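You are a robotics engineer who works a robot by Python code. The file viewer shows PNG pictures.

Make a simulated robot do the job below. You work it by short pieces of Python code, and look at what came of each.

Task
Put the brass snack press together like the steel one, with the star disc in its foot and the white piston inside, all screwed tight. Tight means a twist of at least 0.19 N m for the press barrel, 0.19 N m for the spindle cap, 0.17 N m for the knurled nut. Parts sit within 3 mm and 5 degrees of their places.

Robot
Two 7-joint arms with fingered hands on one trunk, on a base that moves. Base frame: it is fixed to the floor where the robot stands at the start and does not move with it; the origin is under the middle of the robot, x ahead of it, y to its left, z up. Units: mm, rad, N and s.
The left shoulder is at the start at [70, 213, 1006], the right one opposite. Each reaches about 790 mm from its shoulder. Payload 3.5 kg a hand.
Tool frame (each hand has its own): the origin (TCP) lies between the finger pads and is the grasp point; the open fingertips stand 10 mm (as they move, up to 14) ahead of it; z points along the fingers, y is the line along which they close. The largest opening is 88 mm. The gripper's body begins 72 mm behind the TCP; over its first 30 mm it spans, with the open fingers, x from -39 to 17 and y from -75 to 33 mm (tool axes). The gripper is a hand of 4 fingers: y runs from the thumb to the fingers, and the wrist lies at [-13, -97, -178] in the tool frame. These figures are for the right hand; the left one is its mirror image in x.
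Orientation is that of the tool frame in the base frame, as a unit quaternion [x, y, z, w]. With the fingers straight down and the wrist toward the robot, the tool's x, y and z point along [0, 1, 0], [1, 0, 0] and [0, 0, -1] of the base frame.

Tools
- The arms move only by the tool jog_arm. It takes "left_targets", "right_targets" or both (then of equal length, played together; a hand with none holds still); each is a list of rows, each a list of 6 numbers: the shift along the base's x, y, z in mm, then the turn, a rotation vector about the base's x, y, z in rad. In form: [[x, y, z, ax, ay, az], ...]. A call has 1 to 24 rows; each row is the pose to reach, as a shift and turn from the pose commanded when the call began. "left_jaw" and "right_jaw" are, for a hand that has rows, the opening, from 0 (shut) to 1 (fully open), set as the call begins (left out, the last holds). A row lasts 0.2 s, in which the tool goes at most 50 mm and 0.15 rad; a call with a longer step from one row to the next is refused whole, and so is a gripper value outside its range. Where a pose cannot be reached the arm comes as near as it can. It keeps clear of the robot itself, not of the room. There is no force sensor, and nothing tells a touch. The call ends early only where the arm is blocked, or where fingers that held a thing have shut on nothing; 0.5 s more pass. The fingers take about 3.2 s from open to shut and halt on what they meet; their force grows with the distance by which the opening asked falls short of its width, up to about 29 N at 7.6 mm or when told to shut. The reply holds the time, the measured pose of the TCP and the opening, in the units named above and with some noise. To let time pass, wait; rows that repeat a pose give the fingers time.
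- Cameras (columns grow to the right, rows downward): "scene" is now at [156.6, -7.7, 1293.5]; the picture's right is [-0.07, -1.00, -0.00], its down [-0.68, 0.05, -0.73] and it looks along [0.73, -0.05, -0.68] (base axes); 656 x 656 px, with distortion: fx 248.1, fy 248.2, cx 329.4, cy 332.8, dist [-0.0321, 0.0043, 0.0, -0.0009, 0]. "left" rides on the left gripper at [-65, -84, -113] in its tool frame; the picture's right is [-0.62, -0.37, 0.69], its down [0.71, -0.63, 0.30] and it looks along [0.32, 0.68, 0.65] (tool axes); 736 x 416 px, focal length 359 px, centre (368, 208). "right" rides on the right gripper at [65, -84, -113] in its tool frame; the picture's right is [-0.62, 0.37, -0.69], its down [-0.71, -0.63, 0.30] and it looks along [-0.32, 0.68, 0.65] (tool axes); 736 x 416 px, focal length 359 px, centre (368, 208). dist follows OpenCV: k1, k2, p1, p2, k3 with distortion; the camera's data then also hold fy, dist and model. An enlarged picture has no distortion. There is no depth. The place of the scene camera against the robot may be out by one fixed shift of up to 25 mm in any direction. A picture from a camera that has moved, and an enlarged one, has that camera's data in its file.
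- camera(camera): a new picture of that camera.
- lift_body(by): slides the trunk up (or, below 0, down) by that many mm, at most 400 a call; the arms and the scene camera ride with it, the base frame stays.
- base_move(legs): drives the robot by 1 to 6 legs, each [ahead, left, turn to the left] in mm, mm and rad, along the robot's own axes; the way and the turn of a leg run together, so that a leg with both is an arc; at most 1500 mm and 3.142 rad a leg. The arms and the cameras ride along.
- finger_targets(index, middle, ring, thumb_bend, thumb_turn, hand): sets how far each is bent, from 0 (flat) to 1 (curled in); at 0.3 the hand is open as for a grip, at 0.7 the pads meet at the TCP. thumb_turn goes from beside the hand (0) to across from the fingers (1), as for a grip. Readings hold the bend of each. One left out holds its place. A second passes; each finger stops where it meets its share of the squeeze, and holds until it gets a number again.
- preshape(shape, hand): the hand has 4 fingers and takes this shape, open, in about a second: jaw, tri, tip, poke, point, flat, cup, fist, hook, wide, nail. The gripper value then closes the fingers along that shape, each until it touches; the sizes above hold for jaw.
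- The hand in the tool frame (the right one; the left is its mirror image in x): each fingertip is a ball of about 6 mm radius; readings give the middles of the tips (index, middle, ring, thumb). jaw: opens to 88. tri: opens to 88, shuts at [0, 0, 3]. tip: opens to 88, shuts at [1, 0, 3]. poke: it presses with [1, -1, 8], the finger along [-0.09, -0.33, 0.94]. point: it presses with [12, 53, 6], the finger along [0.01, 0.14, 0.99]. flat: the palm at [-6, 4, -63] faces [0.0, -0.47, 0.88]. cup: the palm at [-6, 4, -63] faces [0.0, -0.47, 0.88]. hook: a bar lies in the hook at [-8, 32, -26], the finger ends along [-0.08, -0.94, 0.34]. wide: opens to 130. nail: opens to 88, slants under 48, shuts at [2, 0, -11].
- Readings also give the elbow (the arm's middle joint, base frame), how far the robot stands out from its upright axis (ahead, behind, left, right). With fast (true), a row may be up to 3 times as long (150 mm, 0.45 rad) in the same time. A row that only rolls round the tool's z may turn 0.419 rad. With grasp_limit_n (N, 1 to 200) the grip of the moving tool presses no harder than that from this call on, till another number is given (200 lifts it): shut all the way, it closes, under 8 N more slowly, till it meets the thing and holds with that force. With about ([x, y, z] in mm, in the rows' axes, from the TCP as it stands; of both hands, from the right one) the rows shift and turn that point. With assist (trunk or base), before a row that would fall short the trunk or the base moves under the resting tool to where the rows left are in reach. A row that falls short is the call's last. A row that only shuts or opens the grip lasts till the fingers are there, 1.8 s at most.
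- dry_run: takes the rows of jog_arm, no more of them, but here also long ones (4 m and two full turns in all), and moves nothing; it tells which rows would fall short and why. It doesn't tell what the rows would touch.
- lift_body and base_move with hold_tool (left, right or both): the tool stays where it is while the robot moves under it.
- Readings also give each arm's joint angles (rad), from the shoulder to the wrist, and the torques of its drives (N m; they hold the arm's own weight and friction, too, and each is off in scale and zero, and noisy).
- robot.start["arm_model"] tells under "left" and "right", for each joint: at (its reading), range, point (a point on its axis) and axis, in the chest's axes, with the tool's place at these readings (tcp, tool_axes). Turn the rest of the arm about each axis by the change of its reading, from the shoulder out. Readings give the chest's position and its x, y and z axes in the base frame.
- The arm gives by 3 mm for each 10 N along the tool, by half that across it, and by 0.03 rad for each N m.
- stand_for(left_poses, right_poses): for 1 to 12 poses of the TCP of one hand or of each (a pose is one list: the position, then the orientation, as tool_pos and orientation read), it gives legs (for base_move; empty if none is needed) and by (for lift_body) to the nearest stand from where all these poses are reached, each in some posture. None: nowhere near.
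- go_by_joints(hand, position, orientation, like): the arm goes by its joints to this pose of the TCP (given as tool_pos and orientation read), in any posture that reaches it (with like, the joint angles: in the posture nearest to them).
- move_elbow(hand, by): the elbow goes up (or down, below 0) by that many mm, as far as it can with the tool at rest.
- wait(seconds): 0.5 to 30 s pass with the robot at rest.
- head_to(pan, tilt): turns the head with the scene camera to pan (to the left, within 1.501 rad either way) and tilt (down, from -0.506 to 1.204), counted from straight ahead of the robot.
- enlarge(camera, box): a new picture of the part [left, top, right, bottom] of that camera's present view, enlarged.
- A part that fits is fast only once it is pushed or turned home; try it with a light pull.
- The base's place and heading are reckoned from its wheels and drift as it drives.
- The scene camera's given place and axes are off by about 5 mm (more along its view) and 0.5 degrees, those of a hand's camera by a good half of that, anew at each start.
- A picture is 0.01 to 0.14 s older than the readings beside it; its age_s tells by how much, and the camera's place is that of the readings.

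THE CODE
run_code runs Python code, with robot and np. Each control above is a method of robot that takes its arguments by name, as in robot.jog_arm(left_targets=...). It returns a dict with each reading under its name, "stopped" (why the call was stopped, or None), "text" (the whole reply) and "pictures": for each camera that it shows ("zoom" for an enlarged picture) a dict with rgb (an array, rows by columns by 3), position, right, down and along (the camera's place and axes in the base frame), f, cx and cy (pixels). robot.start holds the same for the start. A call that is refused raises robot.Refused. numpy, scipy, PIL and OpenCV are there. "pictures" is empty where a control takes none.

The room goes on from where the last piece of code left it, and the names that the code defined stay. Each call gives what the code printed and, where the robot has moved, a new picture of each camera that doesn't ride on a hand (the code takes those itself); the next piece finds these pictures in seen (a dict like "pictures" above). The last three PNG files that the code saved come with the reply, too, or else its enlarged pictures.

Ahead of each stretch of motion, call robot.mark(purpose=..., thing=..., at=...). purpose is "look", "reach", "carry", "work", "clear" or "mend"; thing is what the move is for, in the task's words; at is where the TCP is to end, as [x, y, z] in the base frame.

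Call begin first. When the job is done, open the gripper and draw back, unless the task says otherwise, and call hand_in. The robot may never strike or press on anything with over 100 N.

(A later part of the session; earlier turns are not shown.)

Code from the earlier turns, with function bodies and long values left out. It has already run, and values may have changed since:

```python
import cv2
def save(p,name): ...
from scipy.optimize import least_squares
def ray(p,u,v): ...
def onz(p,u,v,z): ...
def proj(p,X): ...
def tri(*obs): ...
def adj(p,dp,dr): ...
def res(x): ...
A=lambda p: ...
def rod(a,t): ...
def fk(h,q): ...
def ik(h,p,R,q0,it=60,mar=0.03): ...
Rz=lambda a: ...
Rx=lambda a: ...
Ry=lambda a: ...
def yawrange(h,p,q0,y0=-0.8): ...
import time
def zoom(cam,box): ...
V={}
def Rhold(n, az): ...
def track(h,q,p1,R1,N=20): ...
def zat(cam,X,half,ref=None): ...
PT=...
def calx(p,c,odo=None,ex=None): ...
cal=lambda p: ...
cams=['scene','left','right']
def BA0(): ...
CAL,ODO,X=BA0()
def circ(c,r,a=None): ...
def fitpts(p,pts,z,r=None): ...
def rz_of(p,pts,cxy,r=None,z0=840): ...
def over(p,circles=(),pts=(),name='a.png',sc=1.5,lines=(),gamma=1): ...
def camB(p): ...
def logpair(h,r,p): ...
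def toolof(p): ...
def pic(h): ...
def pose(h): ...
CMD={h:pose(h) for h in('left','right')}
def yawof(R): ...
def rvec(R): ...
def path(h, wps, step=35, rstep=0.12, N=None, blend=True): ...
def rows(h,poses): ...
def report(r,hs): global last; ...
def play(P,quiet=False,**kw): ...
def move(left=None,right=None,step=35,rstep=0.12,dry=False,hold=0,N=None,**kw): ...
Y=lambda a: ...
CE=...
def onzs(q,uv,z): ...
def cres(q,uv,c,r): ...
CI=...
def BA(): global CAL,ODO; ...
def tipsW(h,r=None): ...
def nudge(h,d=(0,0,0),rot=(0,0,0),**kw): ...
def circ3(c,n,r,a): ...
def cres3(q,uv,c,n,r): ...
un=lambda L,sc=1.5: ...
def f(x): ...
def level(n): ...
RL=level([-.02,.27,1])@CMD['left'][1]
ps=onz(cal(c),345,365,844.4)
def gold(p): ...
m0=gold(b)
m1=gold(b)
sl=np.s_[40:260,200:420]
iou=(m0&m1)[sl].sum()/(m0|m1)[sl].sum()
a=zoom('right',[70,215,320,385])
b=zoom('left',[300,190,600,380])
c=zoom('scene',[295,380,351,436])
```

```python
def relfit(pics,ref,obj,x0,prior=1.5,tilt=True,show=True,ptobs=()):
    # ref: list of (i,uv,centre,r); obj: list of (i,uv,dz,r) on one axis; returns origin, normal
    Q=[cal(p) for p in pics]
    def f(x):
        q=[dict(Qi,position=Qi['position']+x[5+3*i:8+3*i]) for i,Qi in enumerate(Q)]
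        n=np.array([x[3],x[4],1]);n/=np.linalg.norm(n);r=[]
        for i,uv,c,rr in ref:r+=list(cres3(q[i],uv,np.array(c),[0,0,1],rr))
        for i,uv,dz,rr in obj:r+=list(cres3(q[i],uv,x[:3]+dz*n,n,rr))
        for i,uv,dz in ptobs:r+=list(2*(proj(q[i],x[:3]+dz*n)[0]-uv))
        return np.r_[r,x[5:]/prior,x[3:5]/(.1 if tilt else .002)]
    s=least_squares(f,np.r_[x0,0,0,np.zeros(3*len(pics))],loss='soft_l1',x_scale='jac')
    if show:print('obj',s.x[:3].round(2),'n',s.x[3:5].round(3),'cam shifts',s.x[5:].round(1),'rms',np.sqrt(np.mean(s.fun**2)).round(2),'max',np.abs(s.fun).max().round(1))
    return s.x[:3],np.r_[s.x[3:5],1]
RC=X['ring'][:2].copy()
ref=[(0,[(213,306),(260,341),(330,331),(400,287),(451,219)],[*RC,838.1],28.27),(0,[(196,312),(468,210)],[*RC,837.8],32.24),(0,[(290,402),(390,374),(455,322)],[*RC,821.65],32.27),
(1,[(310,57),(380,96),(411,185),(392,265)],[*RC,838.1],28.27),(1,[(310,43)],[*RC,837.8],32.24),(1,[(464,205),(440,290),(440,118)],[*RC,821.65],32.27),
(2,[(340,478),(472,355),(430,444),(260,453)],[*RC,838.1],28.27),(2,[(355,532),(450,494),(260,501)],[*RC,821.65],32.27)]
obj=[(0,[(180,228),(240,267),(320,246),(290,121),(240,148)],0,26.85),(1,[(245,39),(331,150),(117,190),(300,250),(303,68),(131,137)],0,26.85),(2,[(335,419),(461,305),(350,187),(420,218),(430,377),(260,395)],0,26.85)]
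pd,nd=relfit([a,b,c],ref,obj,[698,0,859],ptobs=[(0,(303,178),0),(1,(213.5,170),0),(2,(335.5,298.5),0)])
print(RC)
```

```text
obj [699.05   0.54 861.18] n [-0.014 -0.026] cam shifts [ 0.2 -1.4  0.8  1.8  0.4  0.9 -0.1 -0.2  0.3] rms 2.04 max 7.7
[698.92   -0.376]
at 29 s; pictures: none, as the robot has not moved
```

```python
r=nudge('left',(-.1,-.9,-13),rot=rvec(level(nd)),step=6)
a=zoom('right',[70,215,320,385]);b=zoom('left',[300,190,600,380]);c=zoom('scene',[295,380,351,436])
for p,n in zip((a,b,c),'abc'):over(p,[[*RC,848.2,26.85],[*RC,838.1,28.27]],[[*RC,848.2]],n+'.png')
```

```text
["left joints allow a turn about the tool's z of: [2.967, -0.698]"]
left t 29.4 pos [698.7  -1.5 847.8] err [-0.2 -0.2  2.8] [-0.001  0.003 -0.003] yaw -0.952 w 47.2
   tips [[-8.4, 30.0, 4.3], [6.8, 30.2, 3.0], [20.6, -3.6, -54.8], [0.0, -30.7, 2.1]] bend [0.49, 0.49, 1.0, 0.5, 1.0]
   q [2.218, -0.082, 0.267, 1.871, -0.293, 0.122, -0.721] tq [14.54, 2.35, 1.28, -1.77, -0.28, 0.38, -0.21]
at 29 s; pictures: scene, a.png, b.png, c.png
```

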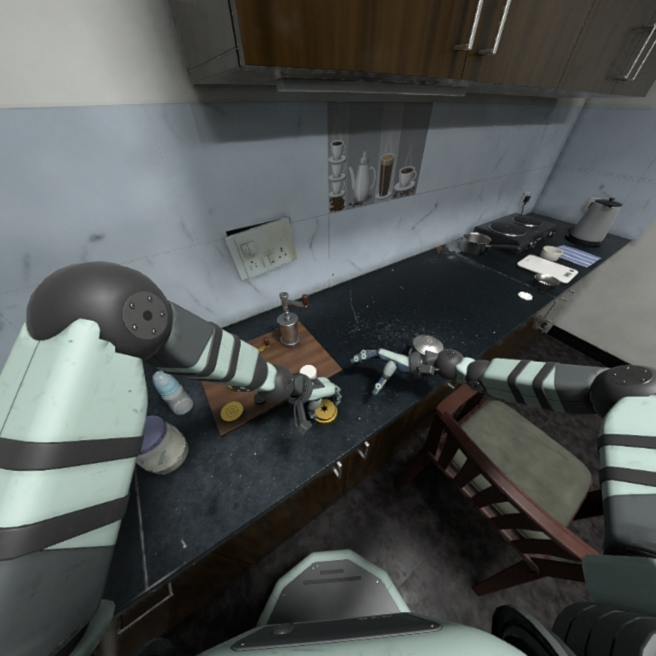

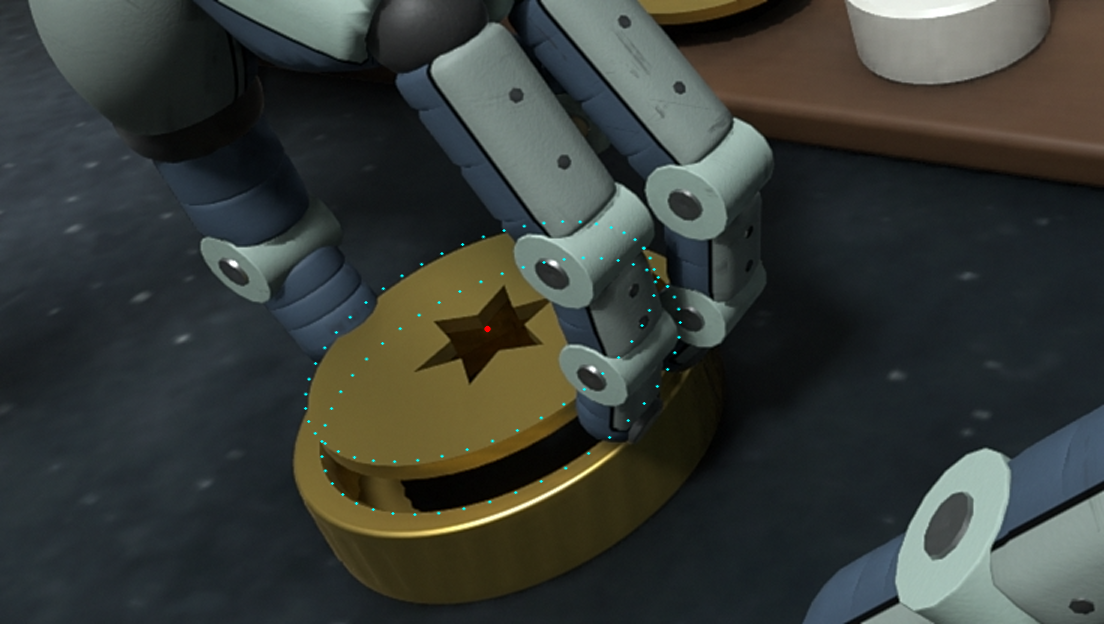

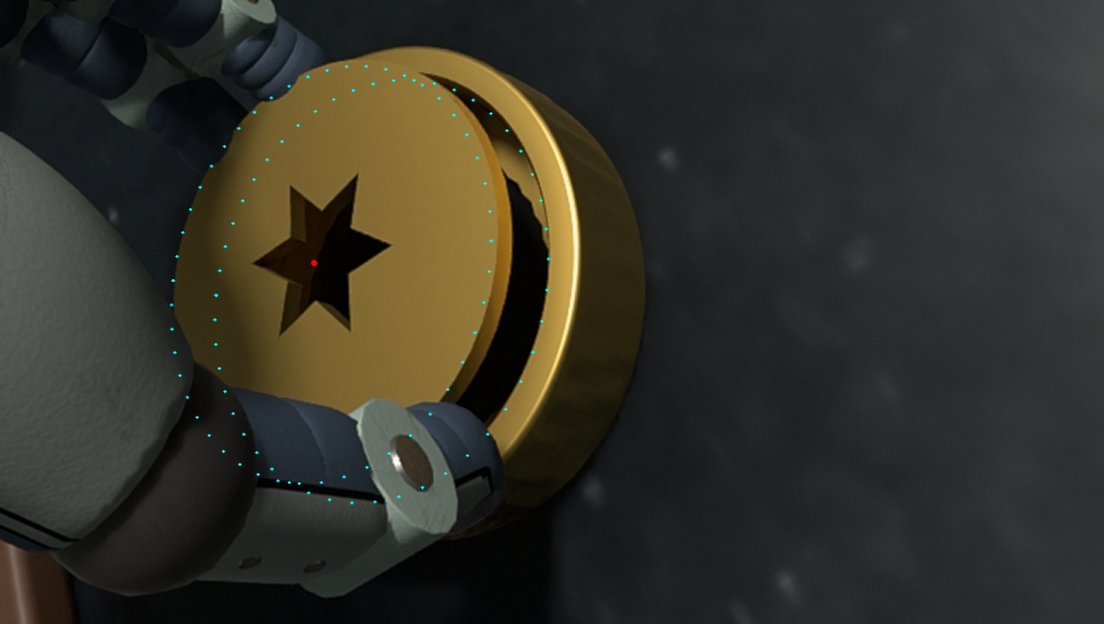

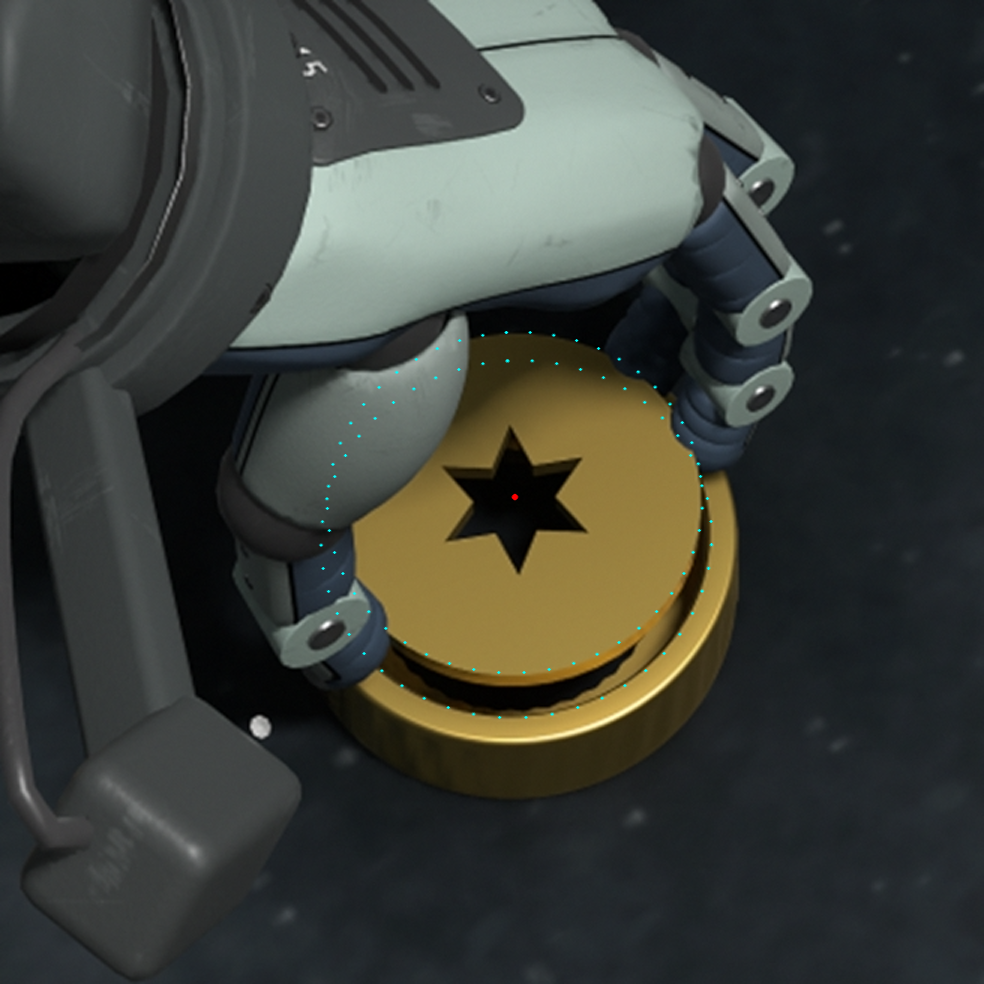

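```python
robot.mark(purpose='clear',thing='star disc',at=[699,0,847])
r=nudge('left',left_jaw=0.74)
a=zoom('right',[70,215,320,385]);b=zoom('left',[300,190,600,380]);c=zoom('scene',[295,380,351,436])
for p,n in zip((a,b,c),'abc'):over(p,[[*RC,828.6,26.85]],[[*RC,828.6]],n+'.png',sc=1)
```

```text
["left joints allow a turn about the tool's z of: [2.967, -0.698]"]
left t 30.9 pos [698.7  -1.6 848. ] err [-0.2 -0.3  3. ] [-0.     0.003 -0.002] yaw -0.952 w 64.1
   tips [[-8.2, 37.7, 3.0], [7.5, 37.7, 2.9], [20.5, -6.8, -46.2], [0.2, -38.8, 1.5]] bend [0.41, 0.41, 0.96, 0.41, 0.99]
   q [2.218, -0.082, 0.267, 1.871, -0.293, 0.122, -0.719] tq [14.02, 1.83, 1.44, -1.72, -0.36, 0.31, -0.17]
at 31 s; pictures: scene, a.png, b.png, c.png
```

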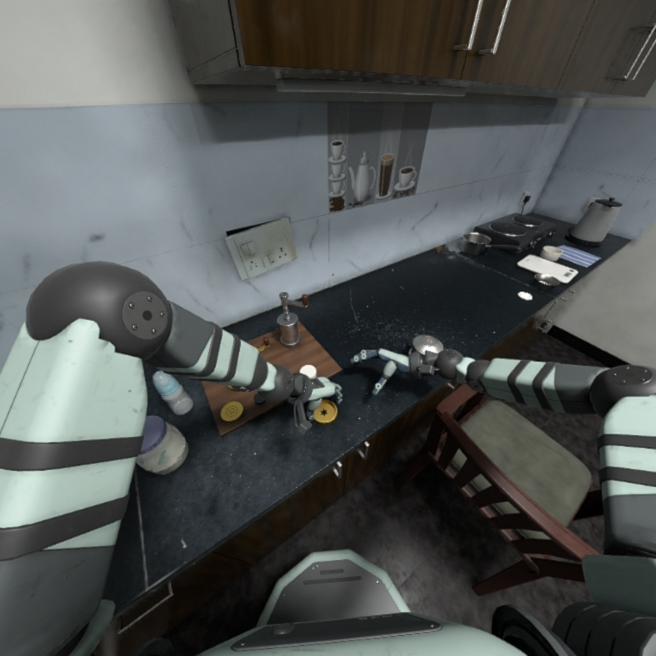

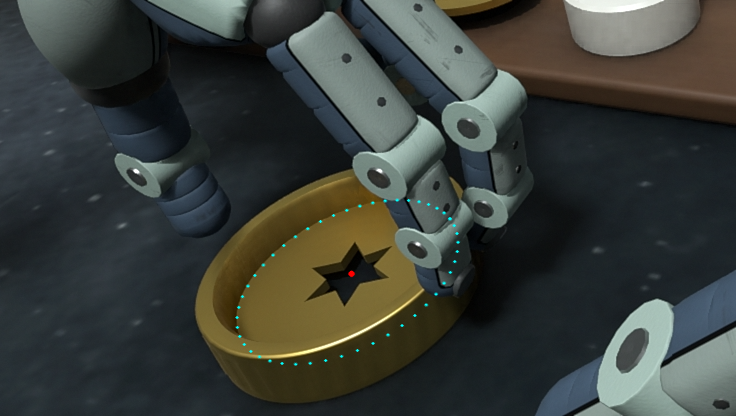

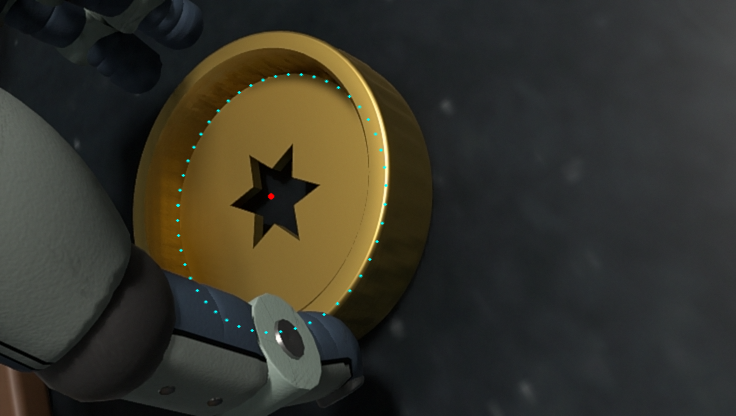

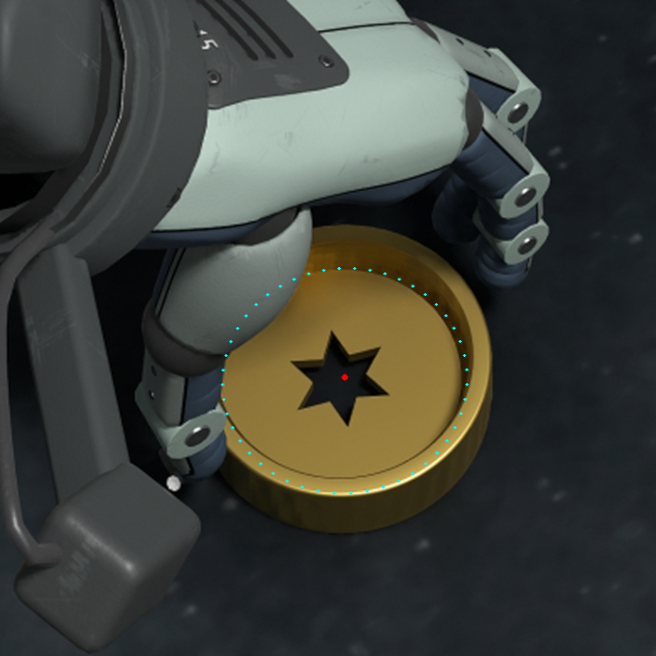

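```python
t3,R3_=toolof(V['L3'])
def ontool(p,u,v,x,t,R):
    o,d=ray(cal(p),u,v);o=R.T@(o-t);d=R.T@d;return o+d*(x-o[0])/d[0]
save(cv2.resize(V['R3']['rgb'][0:200,0:260],None,fx=4,fy=4,interpolation=cv2.INTER_CUBIC),'a.png')
HP={}
for n,(u,v,x,rad) in dict(mcp=(166,79,-12,10),pip=(194,120,-9,8),dip=(203,141,-8,7),palm1=(140,70,-10,12),palm2=(110,58,-8,14),tb0=(95,80,-3,14),tb1=(95,102,-2,14),tmcp=(95,120,-1,11),tip_=(103,152,0,8),rpip=(174,118,25,8),rdip=(148,119,23,8)).items():
    P=ontool(V['R3'],u,v,x,t3,R3_);P[0]*=-1;HP[n]=(P,rad)
HP.update(mid=(np.array([-9,37,3.]),6),ring=(np.array([-23,36,1.]),6),thumb=(np.array([0,-37,2.]),7),index=(np.array([5,49,2.]),6),wrist=(np.array([-13,-97,-178.]),45),cam=(np.array([70,-92,-121.]),24))
for nn in([.83,.17,-.53],[.79,.15,-.595]):
    print(nn);R=Rhold(nn,.85)
    for n,(P,rad) in HP.items():
        w=R@P;print(' ',n,P.round(0),'radial gap',round(np.hypot(*w[:2])-rad),'az',round(np.degrees(np.arctan2(w[1],w[0]))),'z',round(w[2]+841.3,1),'top',round(w[2]+841.3+rad))
```

```text
[0.83, 0.17, -0.53]
  mcp [ 12.  27. -69.] radial gap 45 az -21 z 892.5 top 903
  pip [  9.  38. -30.] radial gap 32 az 17 z 871.4 top 879
  dip [ 8. 40. -9.] radial gap 31 az 44 z 859.6 top 867
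  palm1 [ 10.  10. -79.] radial gap 49 az -40 z 893.0 top 905
  palm2 [  8.  -8. -90.] radial gap 60 az -55 z 894.4 top 908
  tb0 [  3. -25. -75.] radial gap 55 az -69 z 879.2 top 893
  tb1 [  2. -32. -58.] radial gap 47 az -79 z 868.2 top 882
  tmcp [  1. -38. -43.] radial gap 44 az -91 z 858.6 top 870
  tip_ [ -0. -43. -15.] radial gap 38 az -116 z 841.8 top 850
  rpip [-25.  20. -28.] radial gap 34 az -13 z 838.8 top 847
  rdip [-23.  -2. -32.] radial gap 31 az -44 z 838.6 top 847
  mid [-9. 37.  3.] radial gap 32 az 45 z 838.5 top 845
  ring [-23.  36.   1.] radial gap 35 az 32 z 827.8 top 834
  thumb [  0. -37.   2.] radial gap 29 az -134 z 833.9 top 841
  index [ 5. 49.  2.] radial gap 42 az 54 z 852.7 top 859
  wrist [ -13.  -97. -178.] radial gap 147 az -76 z 908.4 top 953
  cam [  70.  -92. -121.] radial gap 105 az -101 z 948.0 top 972
[0.79, 0.15, -0.595]
  mcp [ 12.  27. -69.] radial gap 42 az -19 z 896.0 top 906
  pip [  9.  38. -30.] radial gap 31 az 20 z 872.2 top 880
  dip [ 8. 40. -9.] radial gap 31 az 45 z 859.1 top 866
  palm1 [ 10.  10. -79.] radial gap 45 az -39 z 897.5 top 909
  palm2 [  8.  -8. -90.] radial gap 55 az -55 z 900.0 top 914
  tb0 [  3. -25. -75.] radial gap 52 az -70 z 884.4 top 898
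  tb1 [  2. -32. -58.] radial gap 44 az -81 z 872.5 top 886
  tmcp [  1. -38. -43.] radial gap 43 az -92 z 862.1 top 873
  tip_ [ -0. -43. -15.] radial gap 38 az -116 z 843.6 top 852
  rpip [-25.  20. -28.] radial gap 34 az -13 z 841.2 top 849
  rdip [-23.  -2. -32.] radial gap 31 az -45 z 841.7 top 850
  mid [-9. 37.  3.] radial gap 32 az 44 z 838.0 top 844
  ring [-23.  36.   1.] radial gap 35 az 30 z 827.9 top 834
  thumb [  0. -37.   2.] radial gap 29 az -134 z 834.6 top 842
  index [ 5. 49.  2.] radial gap 42 az 54 z 851.4 top 857
  wrist [ -13.  -97. -178.] radial gap 141 az -78 z 922.4 top 967
  cam [  70.  -92. -121.] radial gap 99 az -105 z 954.8 top 979
at 31 s; pictures: a.png
```

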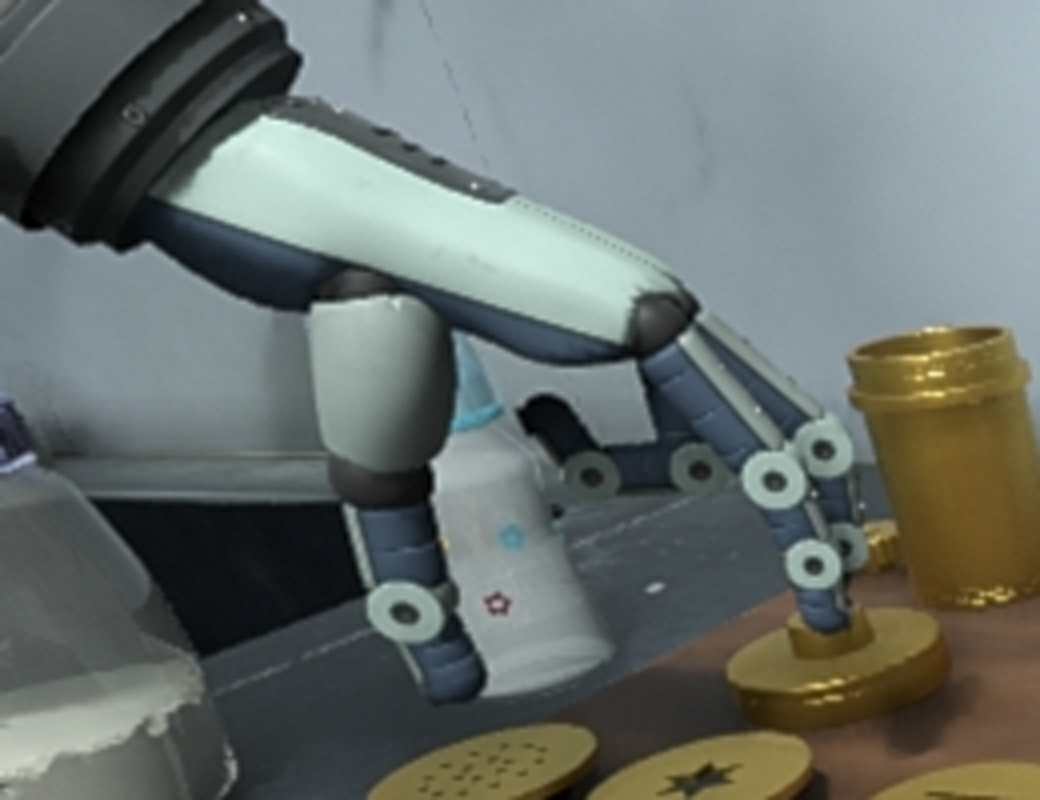

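```python
T=tipsW('right');print(T)
b=zat('left',T.mean(0),100);c=zat('scene',T.mean(0),35)
over(b,[],T,'a.png');over(c,[],T,'b.png',sc=1.2);over(zoom('right',[230,150,560,416]),[],T,'c.png')
```

```text
[[ 799.191  -79.013  906.044]
 [ 804.893  -83.626  894.743]
 [ 810.513  -91.267  884.953]
 [ 712.612 -123.37   886.183]]
at 31 s; pictures: a.png, b.png, c.png
```

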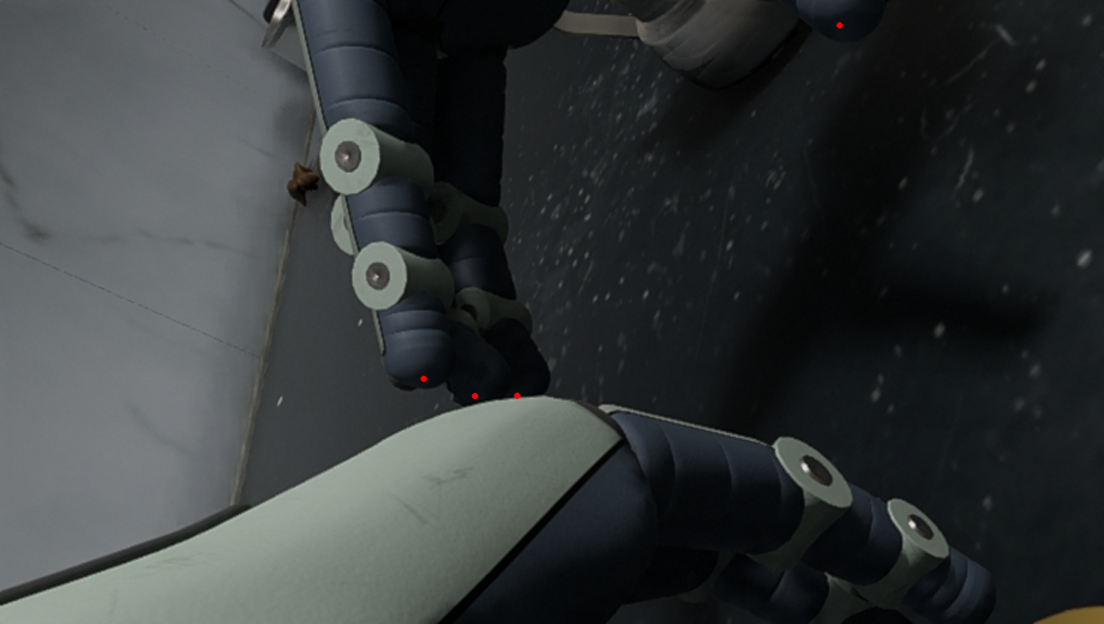

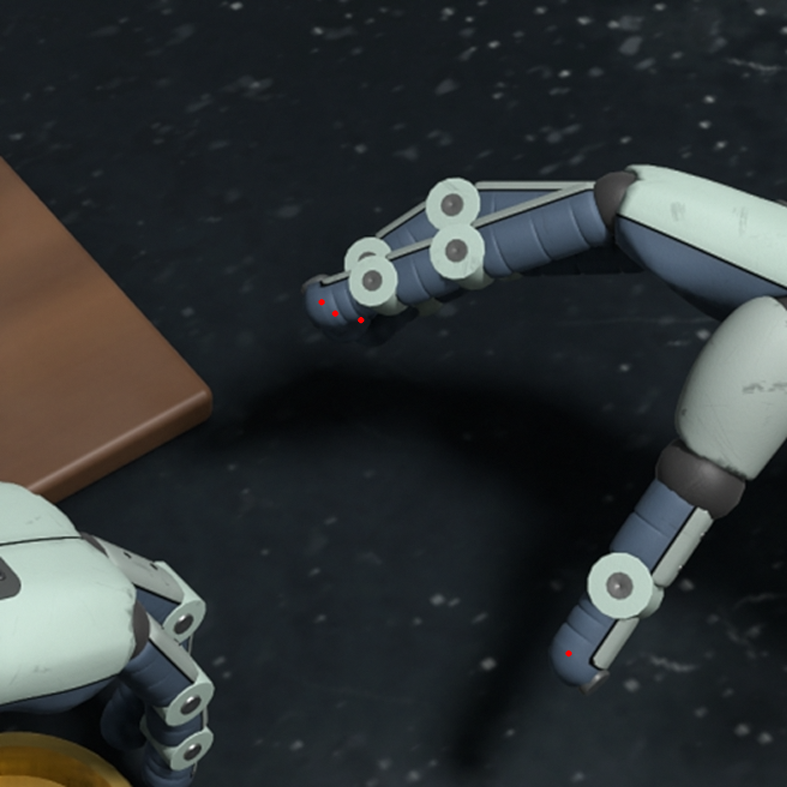

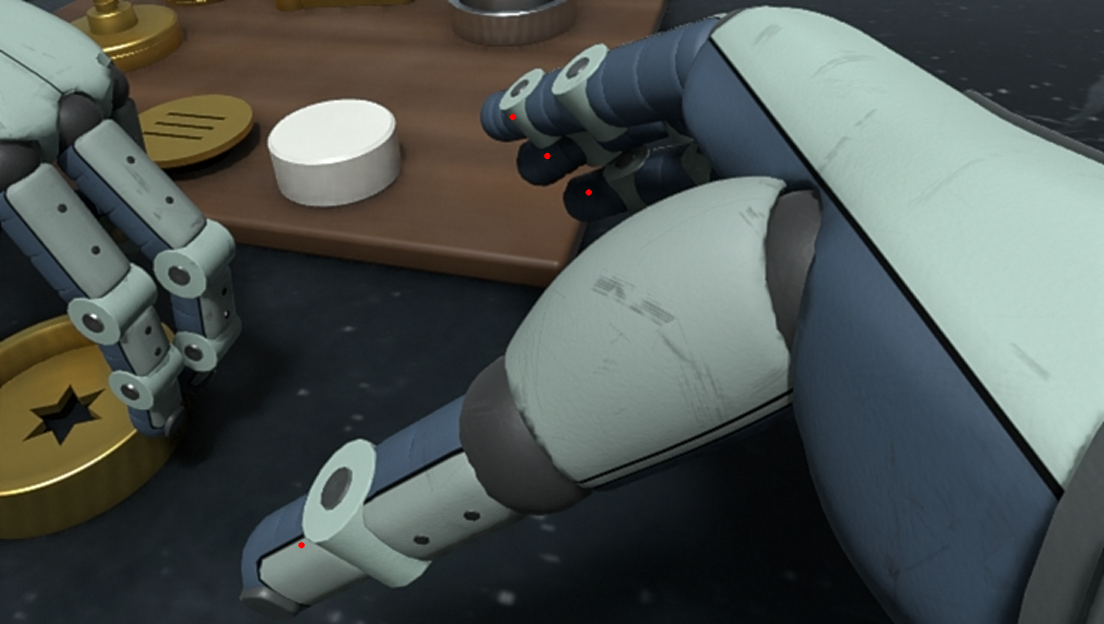

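```python
RH=Rhold([.82,.16,-.55],0.85)
B=X['barrel']
robot.mark(purpose='reach',thing='press barrel',at=[B[0],B[1],914])
Lw=[([699,2,885],Y(-.9)),([740,100,960],Y(-.6)),([860,265,962],Y(-.25)),([B[0],B[1],935],Y(-.2))]
N=18
PL=path('left',Lw,N=N)
PR=[CMD['right']]*5+path('right',[([712,-16,868],RH),([RC[0],RC[1]+1,846],RH)],N=N-5,step=25)
r=play({'left':PL,'right':PR},left_jaw=0.8)
V['l6']=b=zoom('left',[280,170,620,416]);c=zoom('scene',[290,370,370,450]);a=zoom('right',[220,150,560,416])
T=tipsW('right');print(T)
over(a,[[*RC,838.1,28.27]],T,'a.png',gamma=.6);over(c,[],T,'c.png',sc=1.2,gamma=.6);over(b,[[*B,24],[*B,26.7]],tipsW('left'),'b.png')
```

```text
["left joints allow a turn about the tool's z of: [0.873, -1.745]", "right joints allow a turn about the tool's z of: [2.793, -0.698]"]
left t 35.6 pos [878.3 287.2 937.5] err [0.3 0.2 2.5] [-0.002  0.002  0.002] yaw -0.198 w 69.2
   tips [[-7.8, 40.9, 3.1], [6.6, 40.5, 2.7], [20.5, -6.8, -46.2], [0.3, -41.8, 2.4]] bend [0.38, 0.38, 0.95, 0.39, 0.99]
   q [2.224, 0.281, -0.012, 1.311, -0.129, -0.307, -0.401] tq [16.4, -2.93, 1.23, -3.92, 0.02, 0.42, -0.13]
right t 35.6 pos [698.2   2.  847. ] err [-0.7  1.4  1. ] [ 0.006  0.001 -0.002] yaw 0.848 w 87.9
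   tips [[4.1, 49.4, 1.9], [-9.3, 50.6, 2.6], [-22.7, 50.7, 0.1], [0.0, -49.8, 1.2]] bend [0.3, 0.3, 0.3, 0.3, 0.97]
   q [1.548, 0.478, 0.764, 1.347, -0.475, -0.696, -0.618] tq [16.18, 0.32, 4.08, 0.26, -1.24, -0.01, -0.04]
[[727.303  40.797 857.456]
 [734.459  38.578 846.259]
 [742.703  33.564 836.63 ]
 [665.    -34.085 838.246]]
at 36 s; pictures: scene, a.png, c.png, b.png
```

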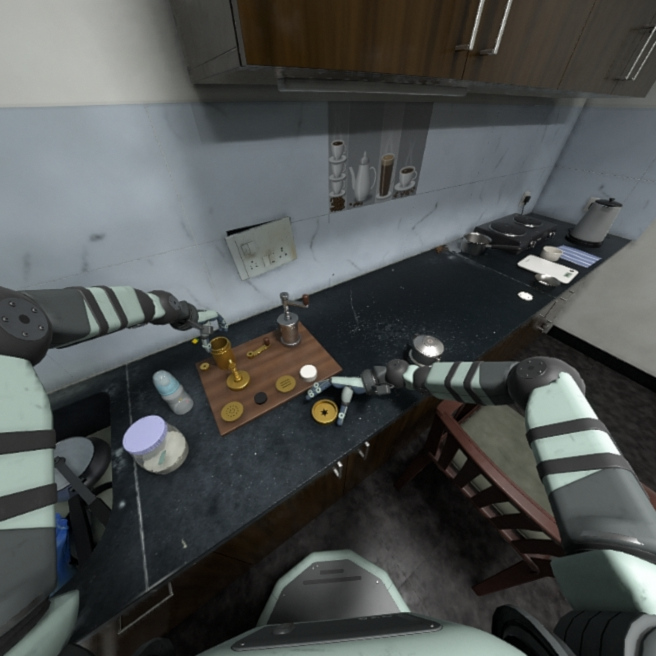

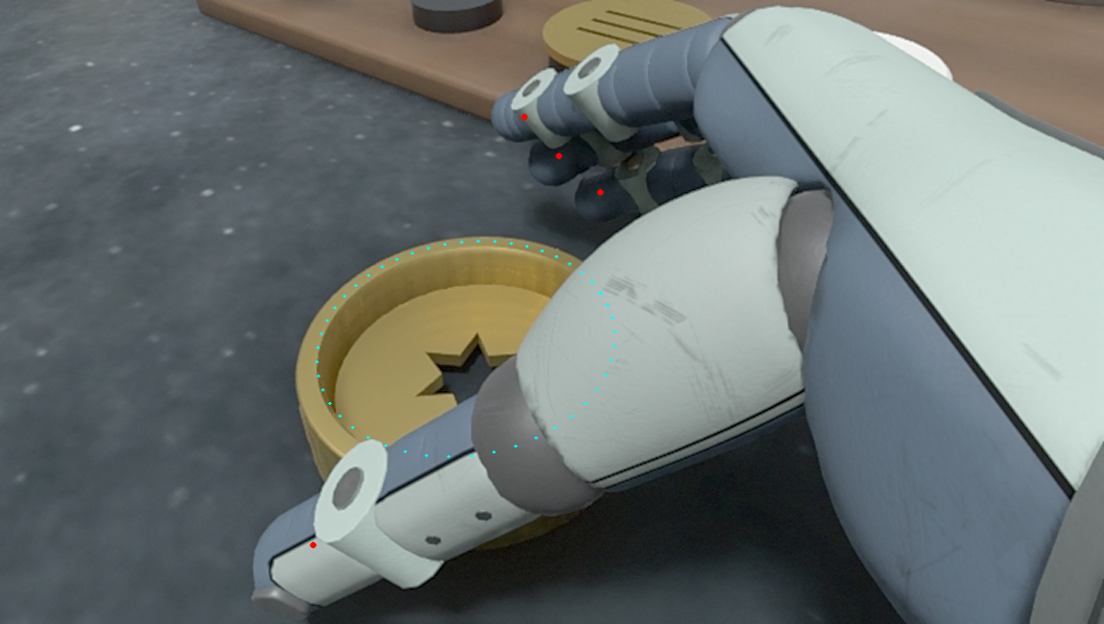

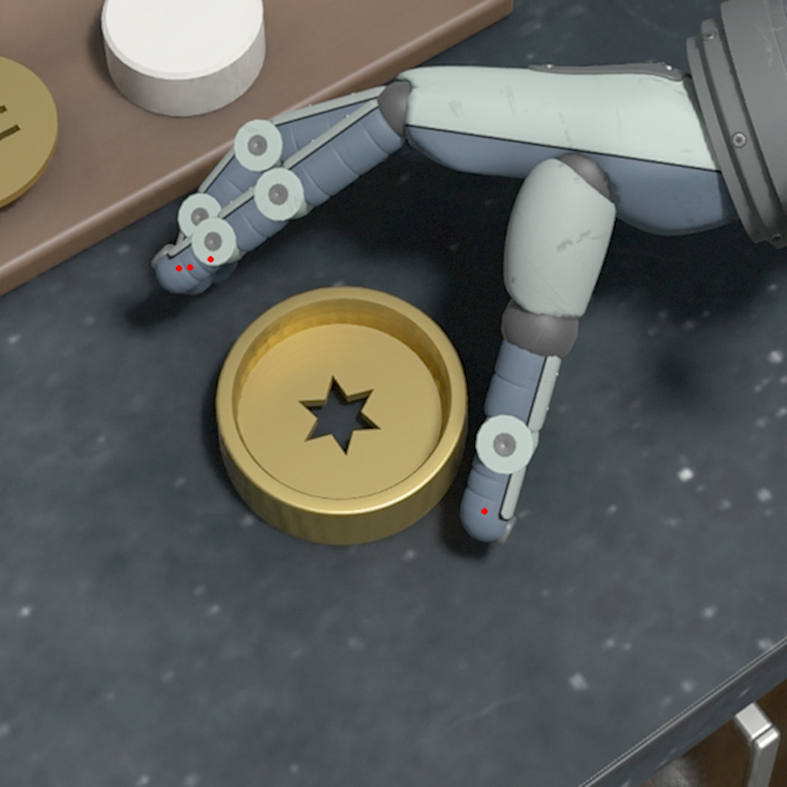

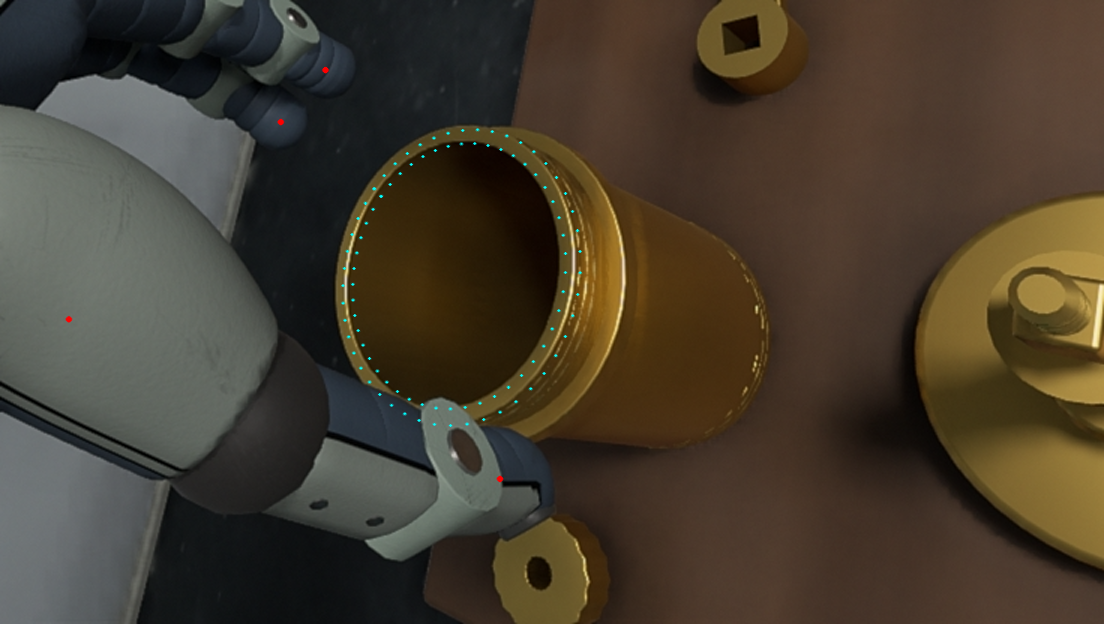

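```python
V['r6']=a;V['s6']=c
V['l6sp']=zat('left',[805.7,236.5,915],50);V['l6cr']=zat('left',[915,200,848],75);V['l6n']=zat('left',X['nut'],35)
V['s6sp']=zat('scene',[805.7,236.5,880],24)
V['R6']=pic('right')
save(np.vstack([V['l6sp']['rgb'],V['l6cr']['rgb']]),'a.png');save(V['s6sp'],'b.png');save(np.vstack([V['l6n']['rgb'],V['R6']['rgb']]),'c.png')
```

```text
at 36 s; pictures: a.png, b.png, c.png
```

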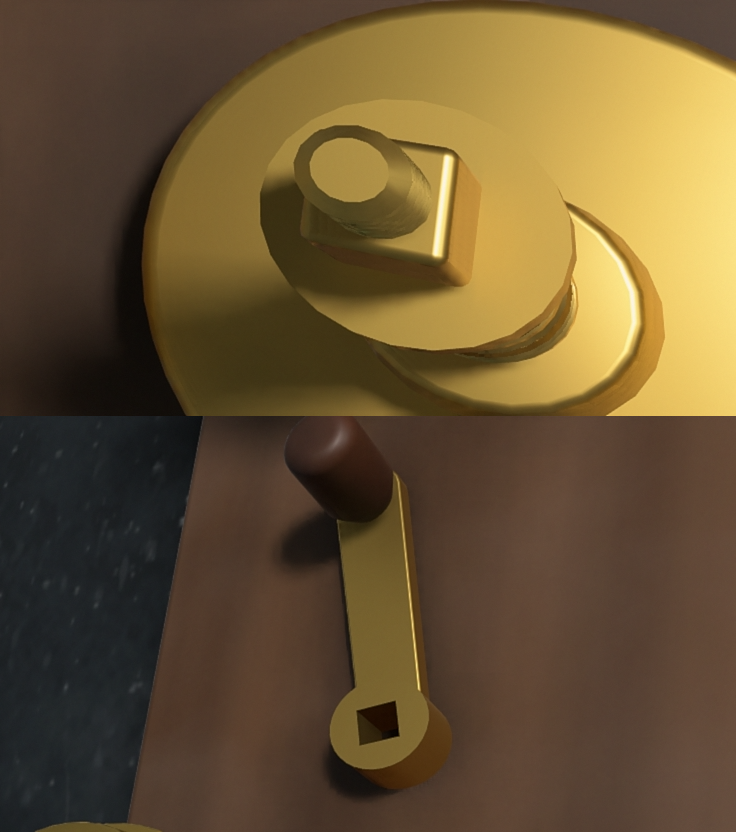

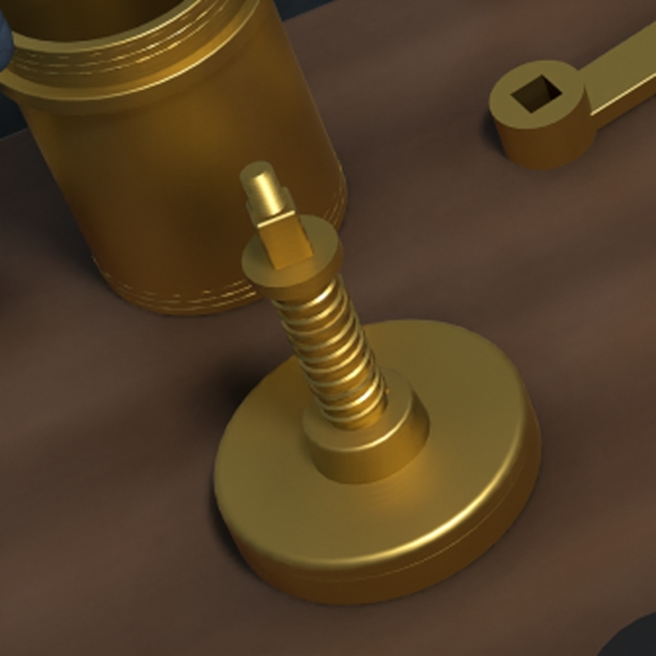

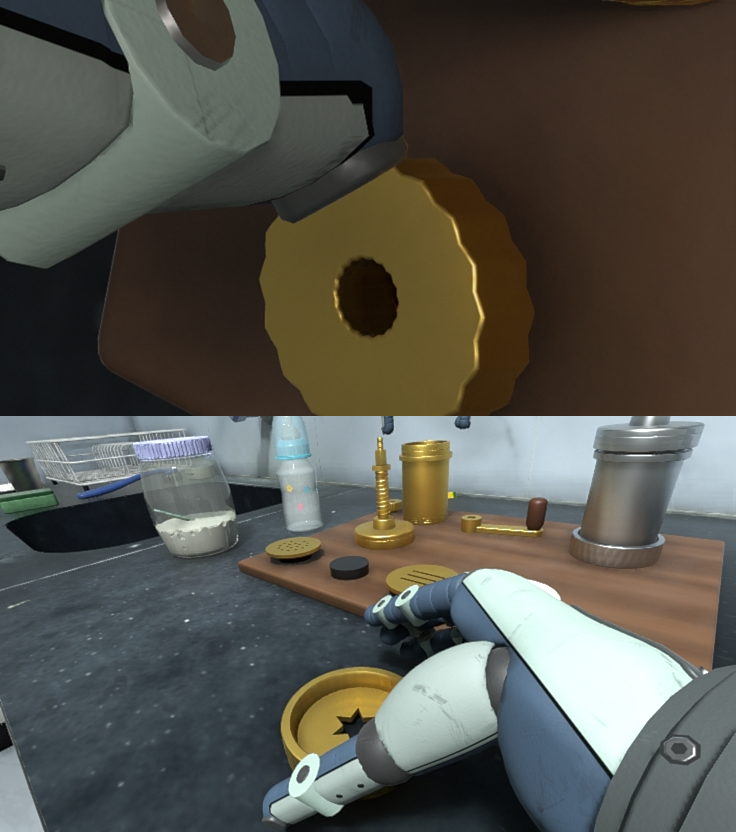

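```python
V['r6sp']=zoom('right',[300,0,560,140]);V['r6sp2']=zoom('right',[330,5,460,75])
save(np.vstack([V['r6sp']['rgb'],V['r6sp2']['rgb']]),'a.png')
```

```text
at 36 s; pictures: a.png
```

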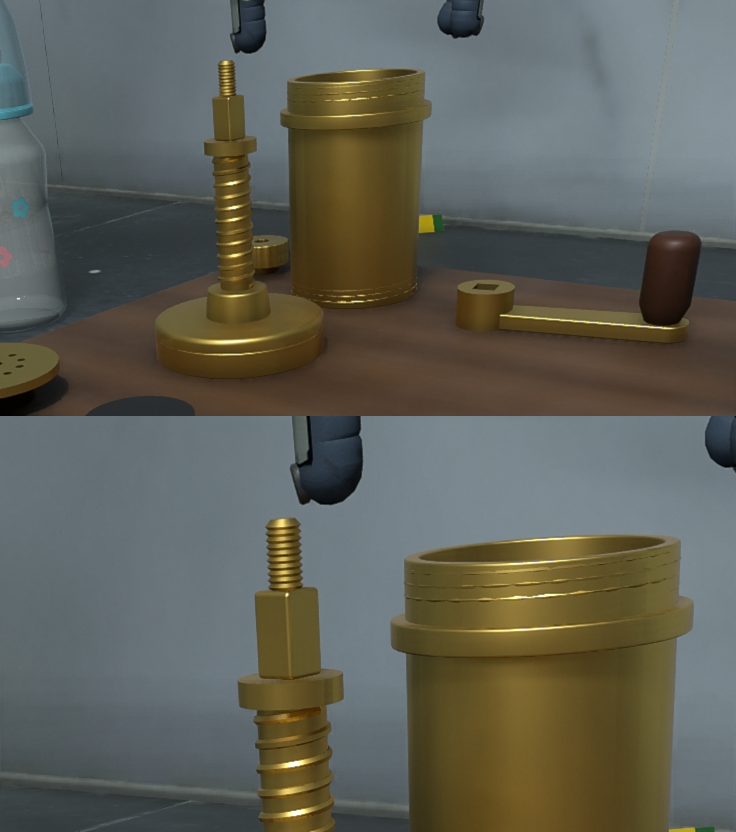

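```python
PT['tip']+=[('l6sp',349,170),('s6sp',255,174),('r6sp2',282.5,104)]
PT['crank']+=[('l6cr',378,307),('s6sp',536,94),('r6sp',485.5,286)]
PT['nut']+=[('l6n',366,297),('r6sp',261,241)]
PT['knob']+=[('r6sp',675,236)]
CE['ring','in']['r6']=un([(470,248),(317,365),(355,440),(570,272),(370,277)])
CE['ring','in']['l5']=[(307,54),(406,180),(200,200),(385,265),(245,90)]
CE['barrel','in']['l6']=un([(472,141),(560,260),(349,290),(385,387),(520,362)])
CE['barrel','out']['r6sp2']=[(405,145),(681,125),(600,119)]
CE['barrel','ctop']['r6sp2']=[(391,208),(693,188),(540,218)]
CE['barrel','cbot']['r6sp2']=[(392,229),(692,210),(540,240)]
CE['tip','capbot']['r6sp']=[(157,357),(220,378),(290,367),(324,344)];CE['tip','capbot']['s6sp']=[(350,604),(541,455),(460,570),(260,580)]
CE['tip','collar']={'l6sp':[(260,205),(392,99),(576,245),(430,351),(520,152),(320,310)],'s6sp':[(242,259),(337,243),(285,288)],'r6sp2':[(238,266),(343,260)]};CI['tip','collar']=(904,9)
CE['tip','collarb']={'r6sp2':[(240,288),(344,282),(290,293)],'s6sp':[(292,302),(343,258)]};CI['tip','collarb']=(900,9)
CE['tip','bossb']={'l6sp':[(664,320),(630,243),(640,390)],'s6sp':[(365,483),(430,428),(316,460)],'r6sp':[(207,314),(270,311),(240,321)]};CI['tip','bossb']=(846,11.5)
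OWN=[('r6',un([(515,118),(554,160),(601,194)]),np.array([[4.5,49.2,1.9],[-9.1,50.4,2.8],[-23,50.4,0.1]])),('l6',un([(325,68),(277,119)]),np.array([[-7.6,41,3.1],[6.7,40.9,2.7]]))]
def BA():
    global CAL,ODO,EX
    names=list(X);cn=list(CI);used=sorted({k for n in PT for k,_,_ in PT[n]}|{k for c in CE for k in CE[c]});G=sorted({k[:2].lower() for k in used});m=21+3*len(names);m2=m+2*len(cn)
    def res(x,show=False):
        c=dict(zip(cams,x[:18].reshape(3,6)));odo=x[18:21];XX=dict(zip(names,x[21:m].reshape(-1,3)));C=dict(zip(cn,x[m:m2].reshape(-1,2)));E=dict(zip(G,x[m2:].reshape(-1,6)));r=[]
        P={k:calx(V[k],c[V[k]['cam']],odo,E[k[:2].lower()]) for k in used}
        for n in PT:
            for k,u,v in PT[n]:
                e=(proj(P[k],XX[n])[0]-[u,v])/(3 if n in('knob',) else 1.5 if n=='tip' else 1)/max(1,V[k]['f']/1500);r+=list(e)
                if show and abs(e).max()>2:print(n,k,e)
        for n in CE:
            for k,uv in CE[n].items():
                e=cres(P[k],uv,np.r_[XX[n[0]][:2],C[n][0]],C[n][1])/1.5/max(1,V[k]['f']/1500);r+=list(e)
                if show and abs(e).max()>2:print(n,k,e)
        for k,uv,T in OWN:
            t,R=TO[k];e=(proj(calx(V[k],c[V[k]['cam']]),t+T@R.T)-uv).ravel()/3;r+=list(e)
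            if show:print('own',k,e)
        r+=list(c['scene'][:3]/14)+list(c['scene'][3:]/.007)
        for h in cams[1:]:r+=list(c[h][:3]/[1.7,1.7,3])+list(c[h][3:]/.004)
        for g in G:r+=list(E[g]/([.4]*3+[.0007]*3 if g[0]=='s' else [.9]*3+[.002]*3))
        r+=list(odo/[4,4,.005])
        r+=[(XX['star'][2]-XX['dots'][2])*5,(XX['star'][2]-XX['lines'][2])*5]
        r+=[(C['barrel','bot'][0]-C['tip','capbot'][0])*3,(C['crank','bot'][0]-C['tip','capbot'][0])*3]
        for n,k in(('ring','in'),('piston','face'),('barrel','in'),('star','top'),('nut','top'),('crank','top')):r.append((XX[n][2]-C[n,k][0])*5)
        for a,b in((('ring','out'),('ring','bot')),(('star','top'),('star','bot')),(('piston','top'),('piston','bot')),(('nut','top'),('nut','bot')),(('crank','top'),('crank','bot')),(('tip','capbot'),('tip','capline'))):r.append((C[a][1]-C[b][1])*4)
        return np.array(r)
    TO={k:toolof(V[k]) for k,_,_ in OWN}
    x0=np.r_[np.ravel([CAL[c] for c in cams]),ODO,np.ravel([X[n] for n in names]),np.ravel([CI[c] for c in cn]),np.zeros(6*len(G))]
    s=least_squares(res,x0,loss='soft_l1',x_scale='jac',max_nfev=10);sd=np.sqrt(np.diag(np.linalg.pinv(s.jac.T@s.jac)));res(s.x,True)
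    print(s.cost,len(s.fun));print(s.x[:18].reshape(3,6),s.x[18:21]);print(sd[:21])
    for n,XX,e in zip(names,s.x[21:m].reshape(-1,3),sd[21:m].reshape(-1,3)):print(n,XX.round(1),e.round(1));X[n]=XX
    for n,c in zip(cn,s.x[m:m2].reshape(-1,2)):print(n,c.round(2));CI[n]=c
    CAL=dict(zip(cams,s.x[:18].reshape(3,6)));ODO=s.x[18:21];EX=dict(zip(G,s.x[m2:].reshape(-1,6)))
    for g in G:print(g,EX[g])
t0=time.time();BA();print(time.time()-t0)
```

```text
('ring', 'in') r3b [-0.787  0.469 -0.976 -0.36   0.613  0.178  3.224  0.257]
('ring', 'in') l5 [-0.484 -0.344 -0.396  0.739  3.198]
('ring', 'out') r0 [-0.022  0.458 -0.179  3.404]
('piston', 'face') l3b [-0.003  2.307  0.911  7.165]
('barrel', 'out') r3c [ 0.04  -2.18   0.978 -0.937]
('tip', 'capline') s0a [-0.111 -1.706 -2.172]
('tip', 'collar') l6sp [-0.096 -0.312 -1.399 -0.382  4.668  0.951]
own r6 [ 1.585 -0.428  0.58  -0.885 -0.242 -0.004]
own l6 [-0.121  0.388  0.571  0.314]
80.26507150362661 495
[[-10.007   4.583  -0.74   -0.004  -0.009   0.001]
 [  1.533   1.634   0.911  -0.005   0.008  -0.002]
 [  1.209  -0.625  -5.381   0.003   0.004   0.001]] [-0.157  1.172 -0.001]
[1.864 1.717 1.852 0.002 0.003 0.002 0.729 0.675 1.29  0.002 0.003 0.002 0.922 0.738 1.464 0.002 0.003 0.002 1.06  1.586 0.002]
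star [747.  174.7 844.4] [1.  0.7 1. ]
dots [708.2 231.8 844.3] [1.1 0.9 1.1]
lines [783.7 102.5 844.4] [1.  0.7 1. ]
nut [859.  345.3 845.9] [1.4 1.1 1.2]
crank [899.1 218.3 846. ] [1.3 0.9 1.1]
tip [805.5 236.3 929.6] [1.1 0.8 1. ]
barrel [878.3 287.2 916.6] [1.3 1.  1.1]
piston [815.3  40.2 852.2] [1.1 0.7 1.1]
ring [698.9  -0.5 838. ] [1.  0.7 1.1]
knob [940.7 170.8 867.3] [1.7 1.2 1.3]
('ring', 'in') [838.02  28.25]
('ring', 'out') [837.75  32.25]
('ring', 'bot') [821.59  32.28]
('ring', 'ledge') [825.36  20.74]
('piston', 'top') [851.04  23.23]
('piston', 'face') [852.19  21.93]
('piston', 'bot') [833.53  23.12]
('barrel', 'out') [916.42  26.78]
('barrel', 'in') [916.56  23.87]
('barrel', 'ctop') [905.06  29.86]
('barrel', 'cbot') [901.    29.82]
('barrel', 'bot') [832.33  27.33]
('star', 'top') [844.41  26.86]
('star', 'bot') [841.2   26.79]
('tip', 'capbot') [832.45  31.53]
('tip', 'capline') [839.92  31.49]
('nut', 'top') [845.86  12.6 ]
('nut', 'bot') [836.06  12.63]
('crank', 'top') [845.94  10.74]
('crank', 'bot') [832.33  10.75]
('tip', 'collar') [905.35   9.06]
('tip', 'collarb') [901.82   9.03]
('tip', 'bossb') [846.77  12.04]
l0 [ 0.366  0.081  0.078 -0.     0.    -0.   ]
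l1 [ 0.194  0.11  -0.316 -0.001  0.     0.   ]
l3 [-0.169 -0.148  0.027  0.    -0.     0.   ]
l4 [ 0.483  0.193  0.486  0.    -0.     0.   ]
l5 [ 0.05   0.554  0.152  0.    -0.     0.   ]
l6 [ 0.036  0.187 -1.346  0.001 -0.    -0.   ]
r0 [-0.042 -0.068 -0.009  0.    -0.    -0.   ]
r3 [-0.188 -0.258 -0.018  0.     0.    -0.   ]
r6 [ 0.413  1.497  0.08  -0.     0.     0.001]
s0 [-0.087  0.004 -0.019  0.     0.     0.   ]
s1 [ 0.006 -0.001 -0.014 -0.     0.     0.   ]
s2 [-0.056  0.01   0.003  0.     0.     0.   ]
s3 [ 0.077 -0.011  0.036  0.    -0.    -0.   ]
s6 [ 0.048 -0.039  0.016 -0.    -0.    -0.   ]
16.235599756240845
at 36 s; pictures: none, as the robot has not moved
```

```python
B=X['barrel']
robot.mark(purpose='reach',thing='foot ring',at=[RC[0],RC[1],840])
r=move(left=[([B[0]+.3,B[1],912.5],Y(-.2))],right=[([RC[0]-.8,RC[1]+.6,839.3],RH)],step=12)
r=robot.finger_targets(hand='right',middle=0.47,ring=0.55,thumb_bend=0.55);report(r,['right'])
c=zoom('scene',[290,370,370,450]);a=zoom('right',[220,150,560,416])
T=tipsW('right');print(T)
over(a,[[*RC,838.1,28.27]],T,'a.png',gamma=.6);over(c,[[*RC,838.1,28.27]],T,'c.png',sc=1.2,gamma=.6)
```

```text
["left joints allow a turn about the tool's z of: [0.873, -1.745]", "right joints allow a turn about the tool's z of: [2.793, -0.698]"]
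left t 37.2 pos [880.5 288.5 913.5] err [2.  1.3 1. ] [-0.003  0.002  0.002] yaw -0.198 w 69.2
   tips [[-7.8, 40.9, 3.1], [6.6, 40.5, 2.7], [20.5, -6.8, -46.2], [0.3, -41.8, 2.4]] bend [0.38, 0.38, 0.95, 0.39, 0.99]
   q [2.169, 0.283, -0.007, 1.297, -0.138, -0.271, -0.407] tq [16.81, -2.67, 1.04, -3.96, -0.05, 0.36, -0.16]
right t 37.2 pos [696.9   1.6 840.4] err [-1.3  1.3  1.1] [ 0.003  0.002 -0.002] yaw 0.847 w 87.9
   tips [[4.1, 49.4, 1.9], [-9.3, 50.6, 2.6], [-22.7, 50.7, 0.1], [0.0, -49.8, 1.2]] bend [0.3, 0.3, 0.3, 0.3, 0.97]
   q [1.532, 0.475, 0.763, 1.337, -0.482, -0.698, -0.623] tq [16.35, 0.75, 3.93, 0.15, -1.29, -0.08, -0.02]
right t 38.5 pos [697.4   0.9 843.7] err [-0.7  0.7  4.4] [ 0.005 -0.002  0.001] yaw 0.851 w 63.9
   tips [[4.1, 49.4, 1.9], [-8.0, 34.0, 2.9], [-25.2, 32.9, 1.7], [9.9, -28.9, 2.1]] bend [0.3, 0.45, 0.45, 0.55, 0.94]
   q [1.536, 0.475, 0.761, 1.337, -0.483, -0.7, -0.627] tq [14.76, 0.74, 2.39, -0.8, -0.35, 0.33, -0.04]
[[726.389  39.819 854.138]
 [721.954  25.835 841.124]
 [730.653  19.755 827.491]
 [672.408 -16.593 845.87 ]]
at 38 s; pictures: scene, a.png, c.png
```

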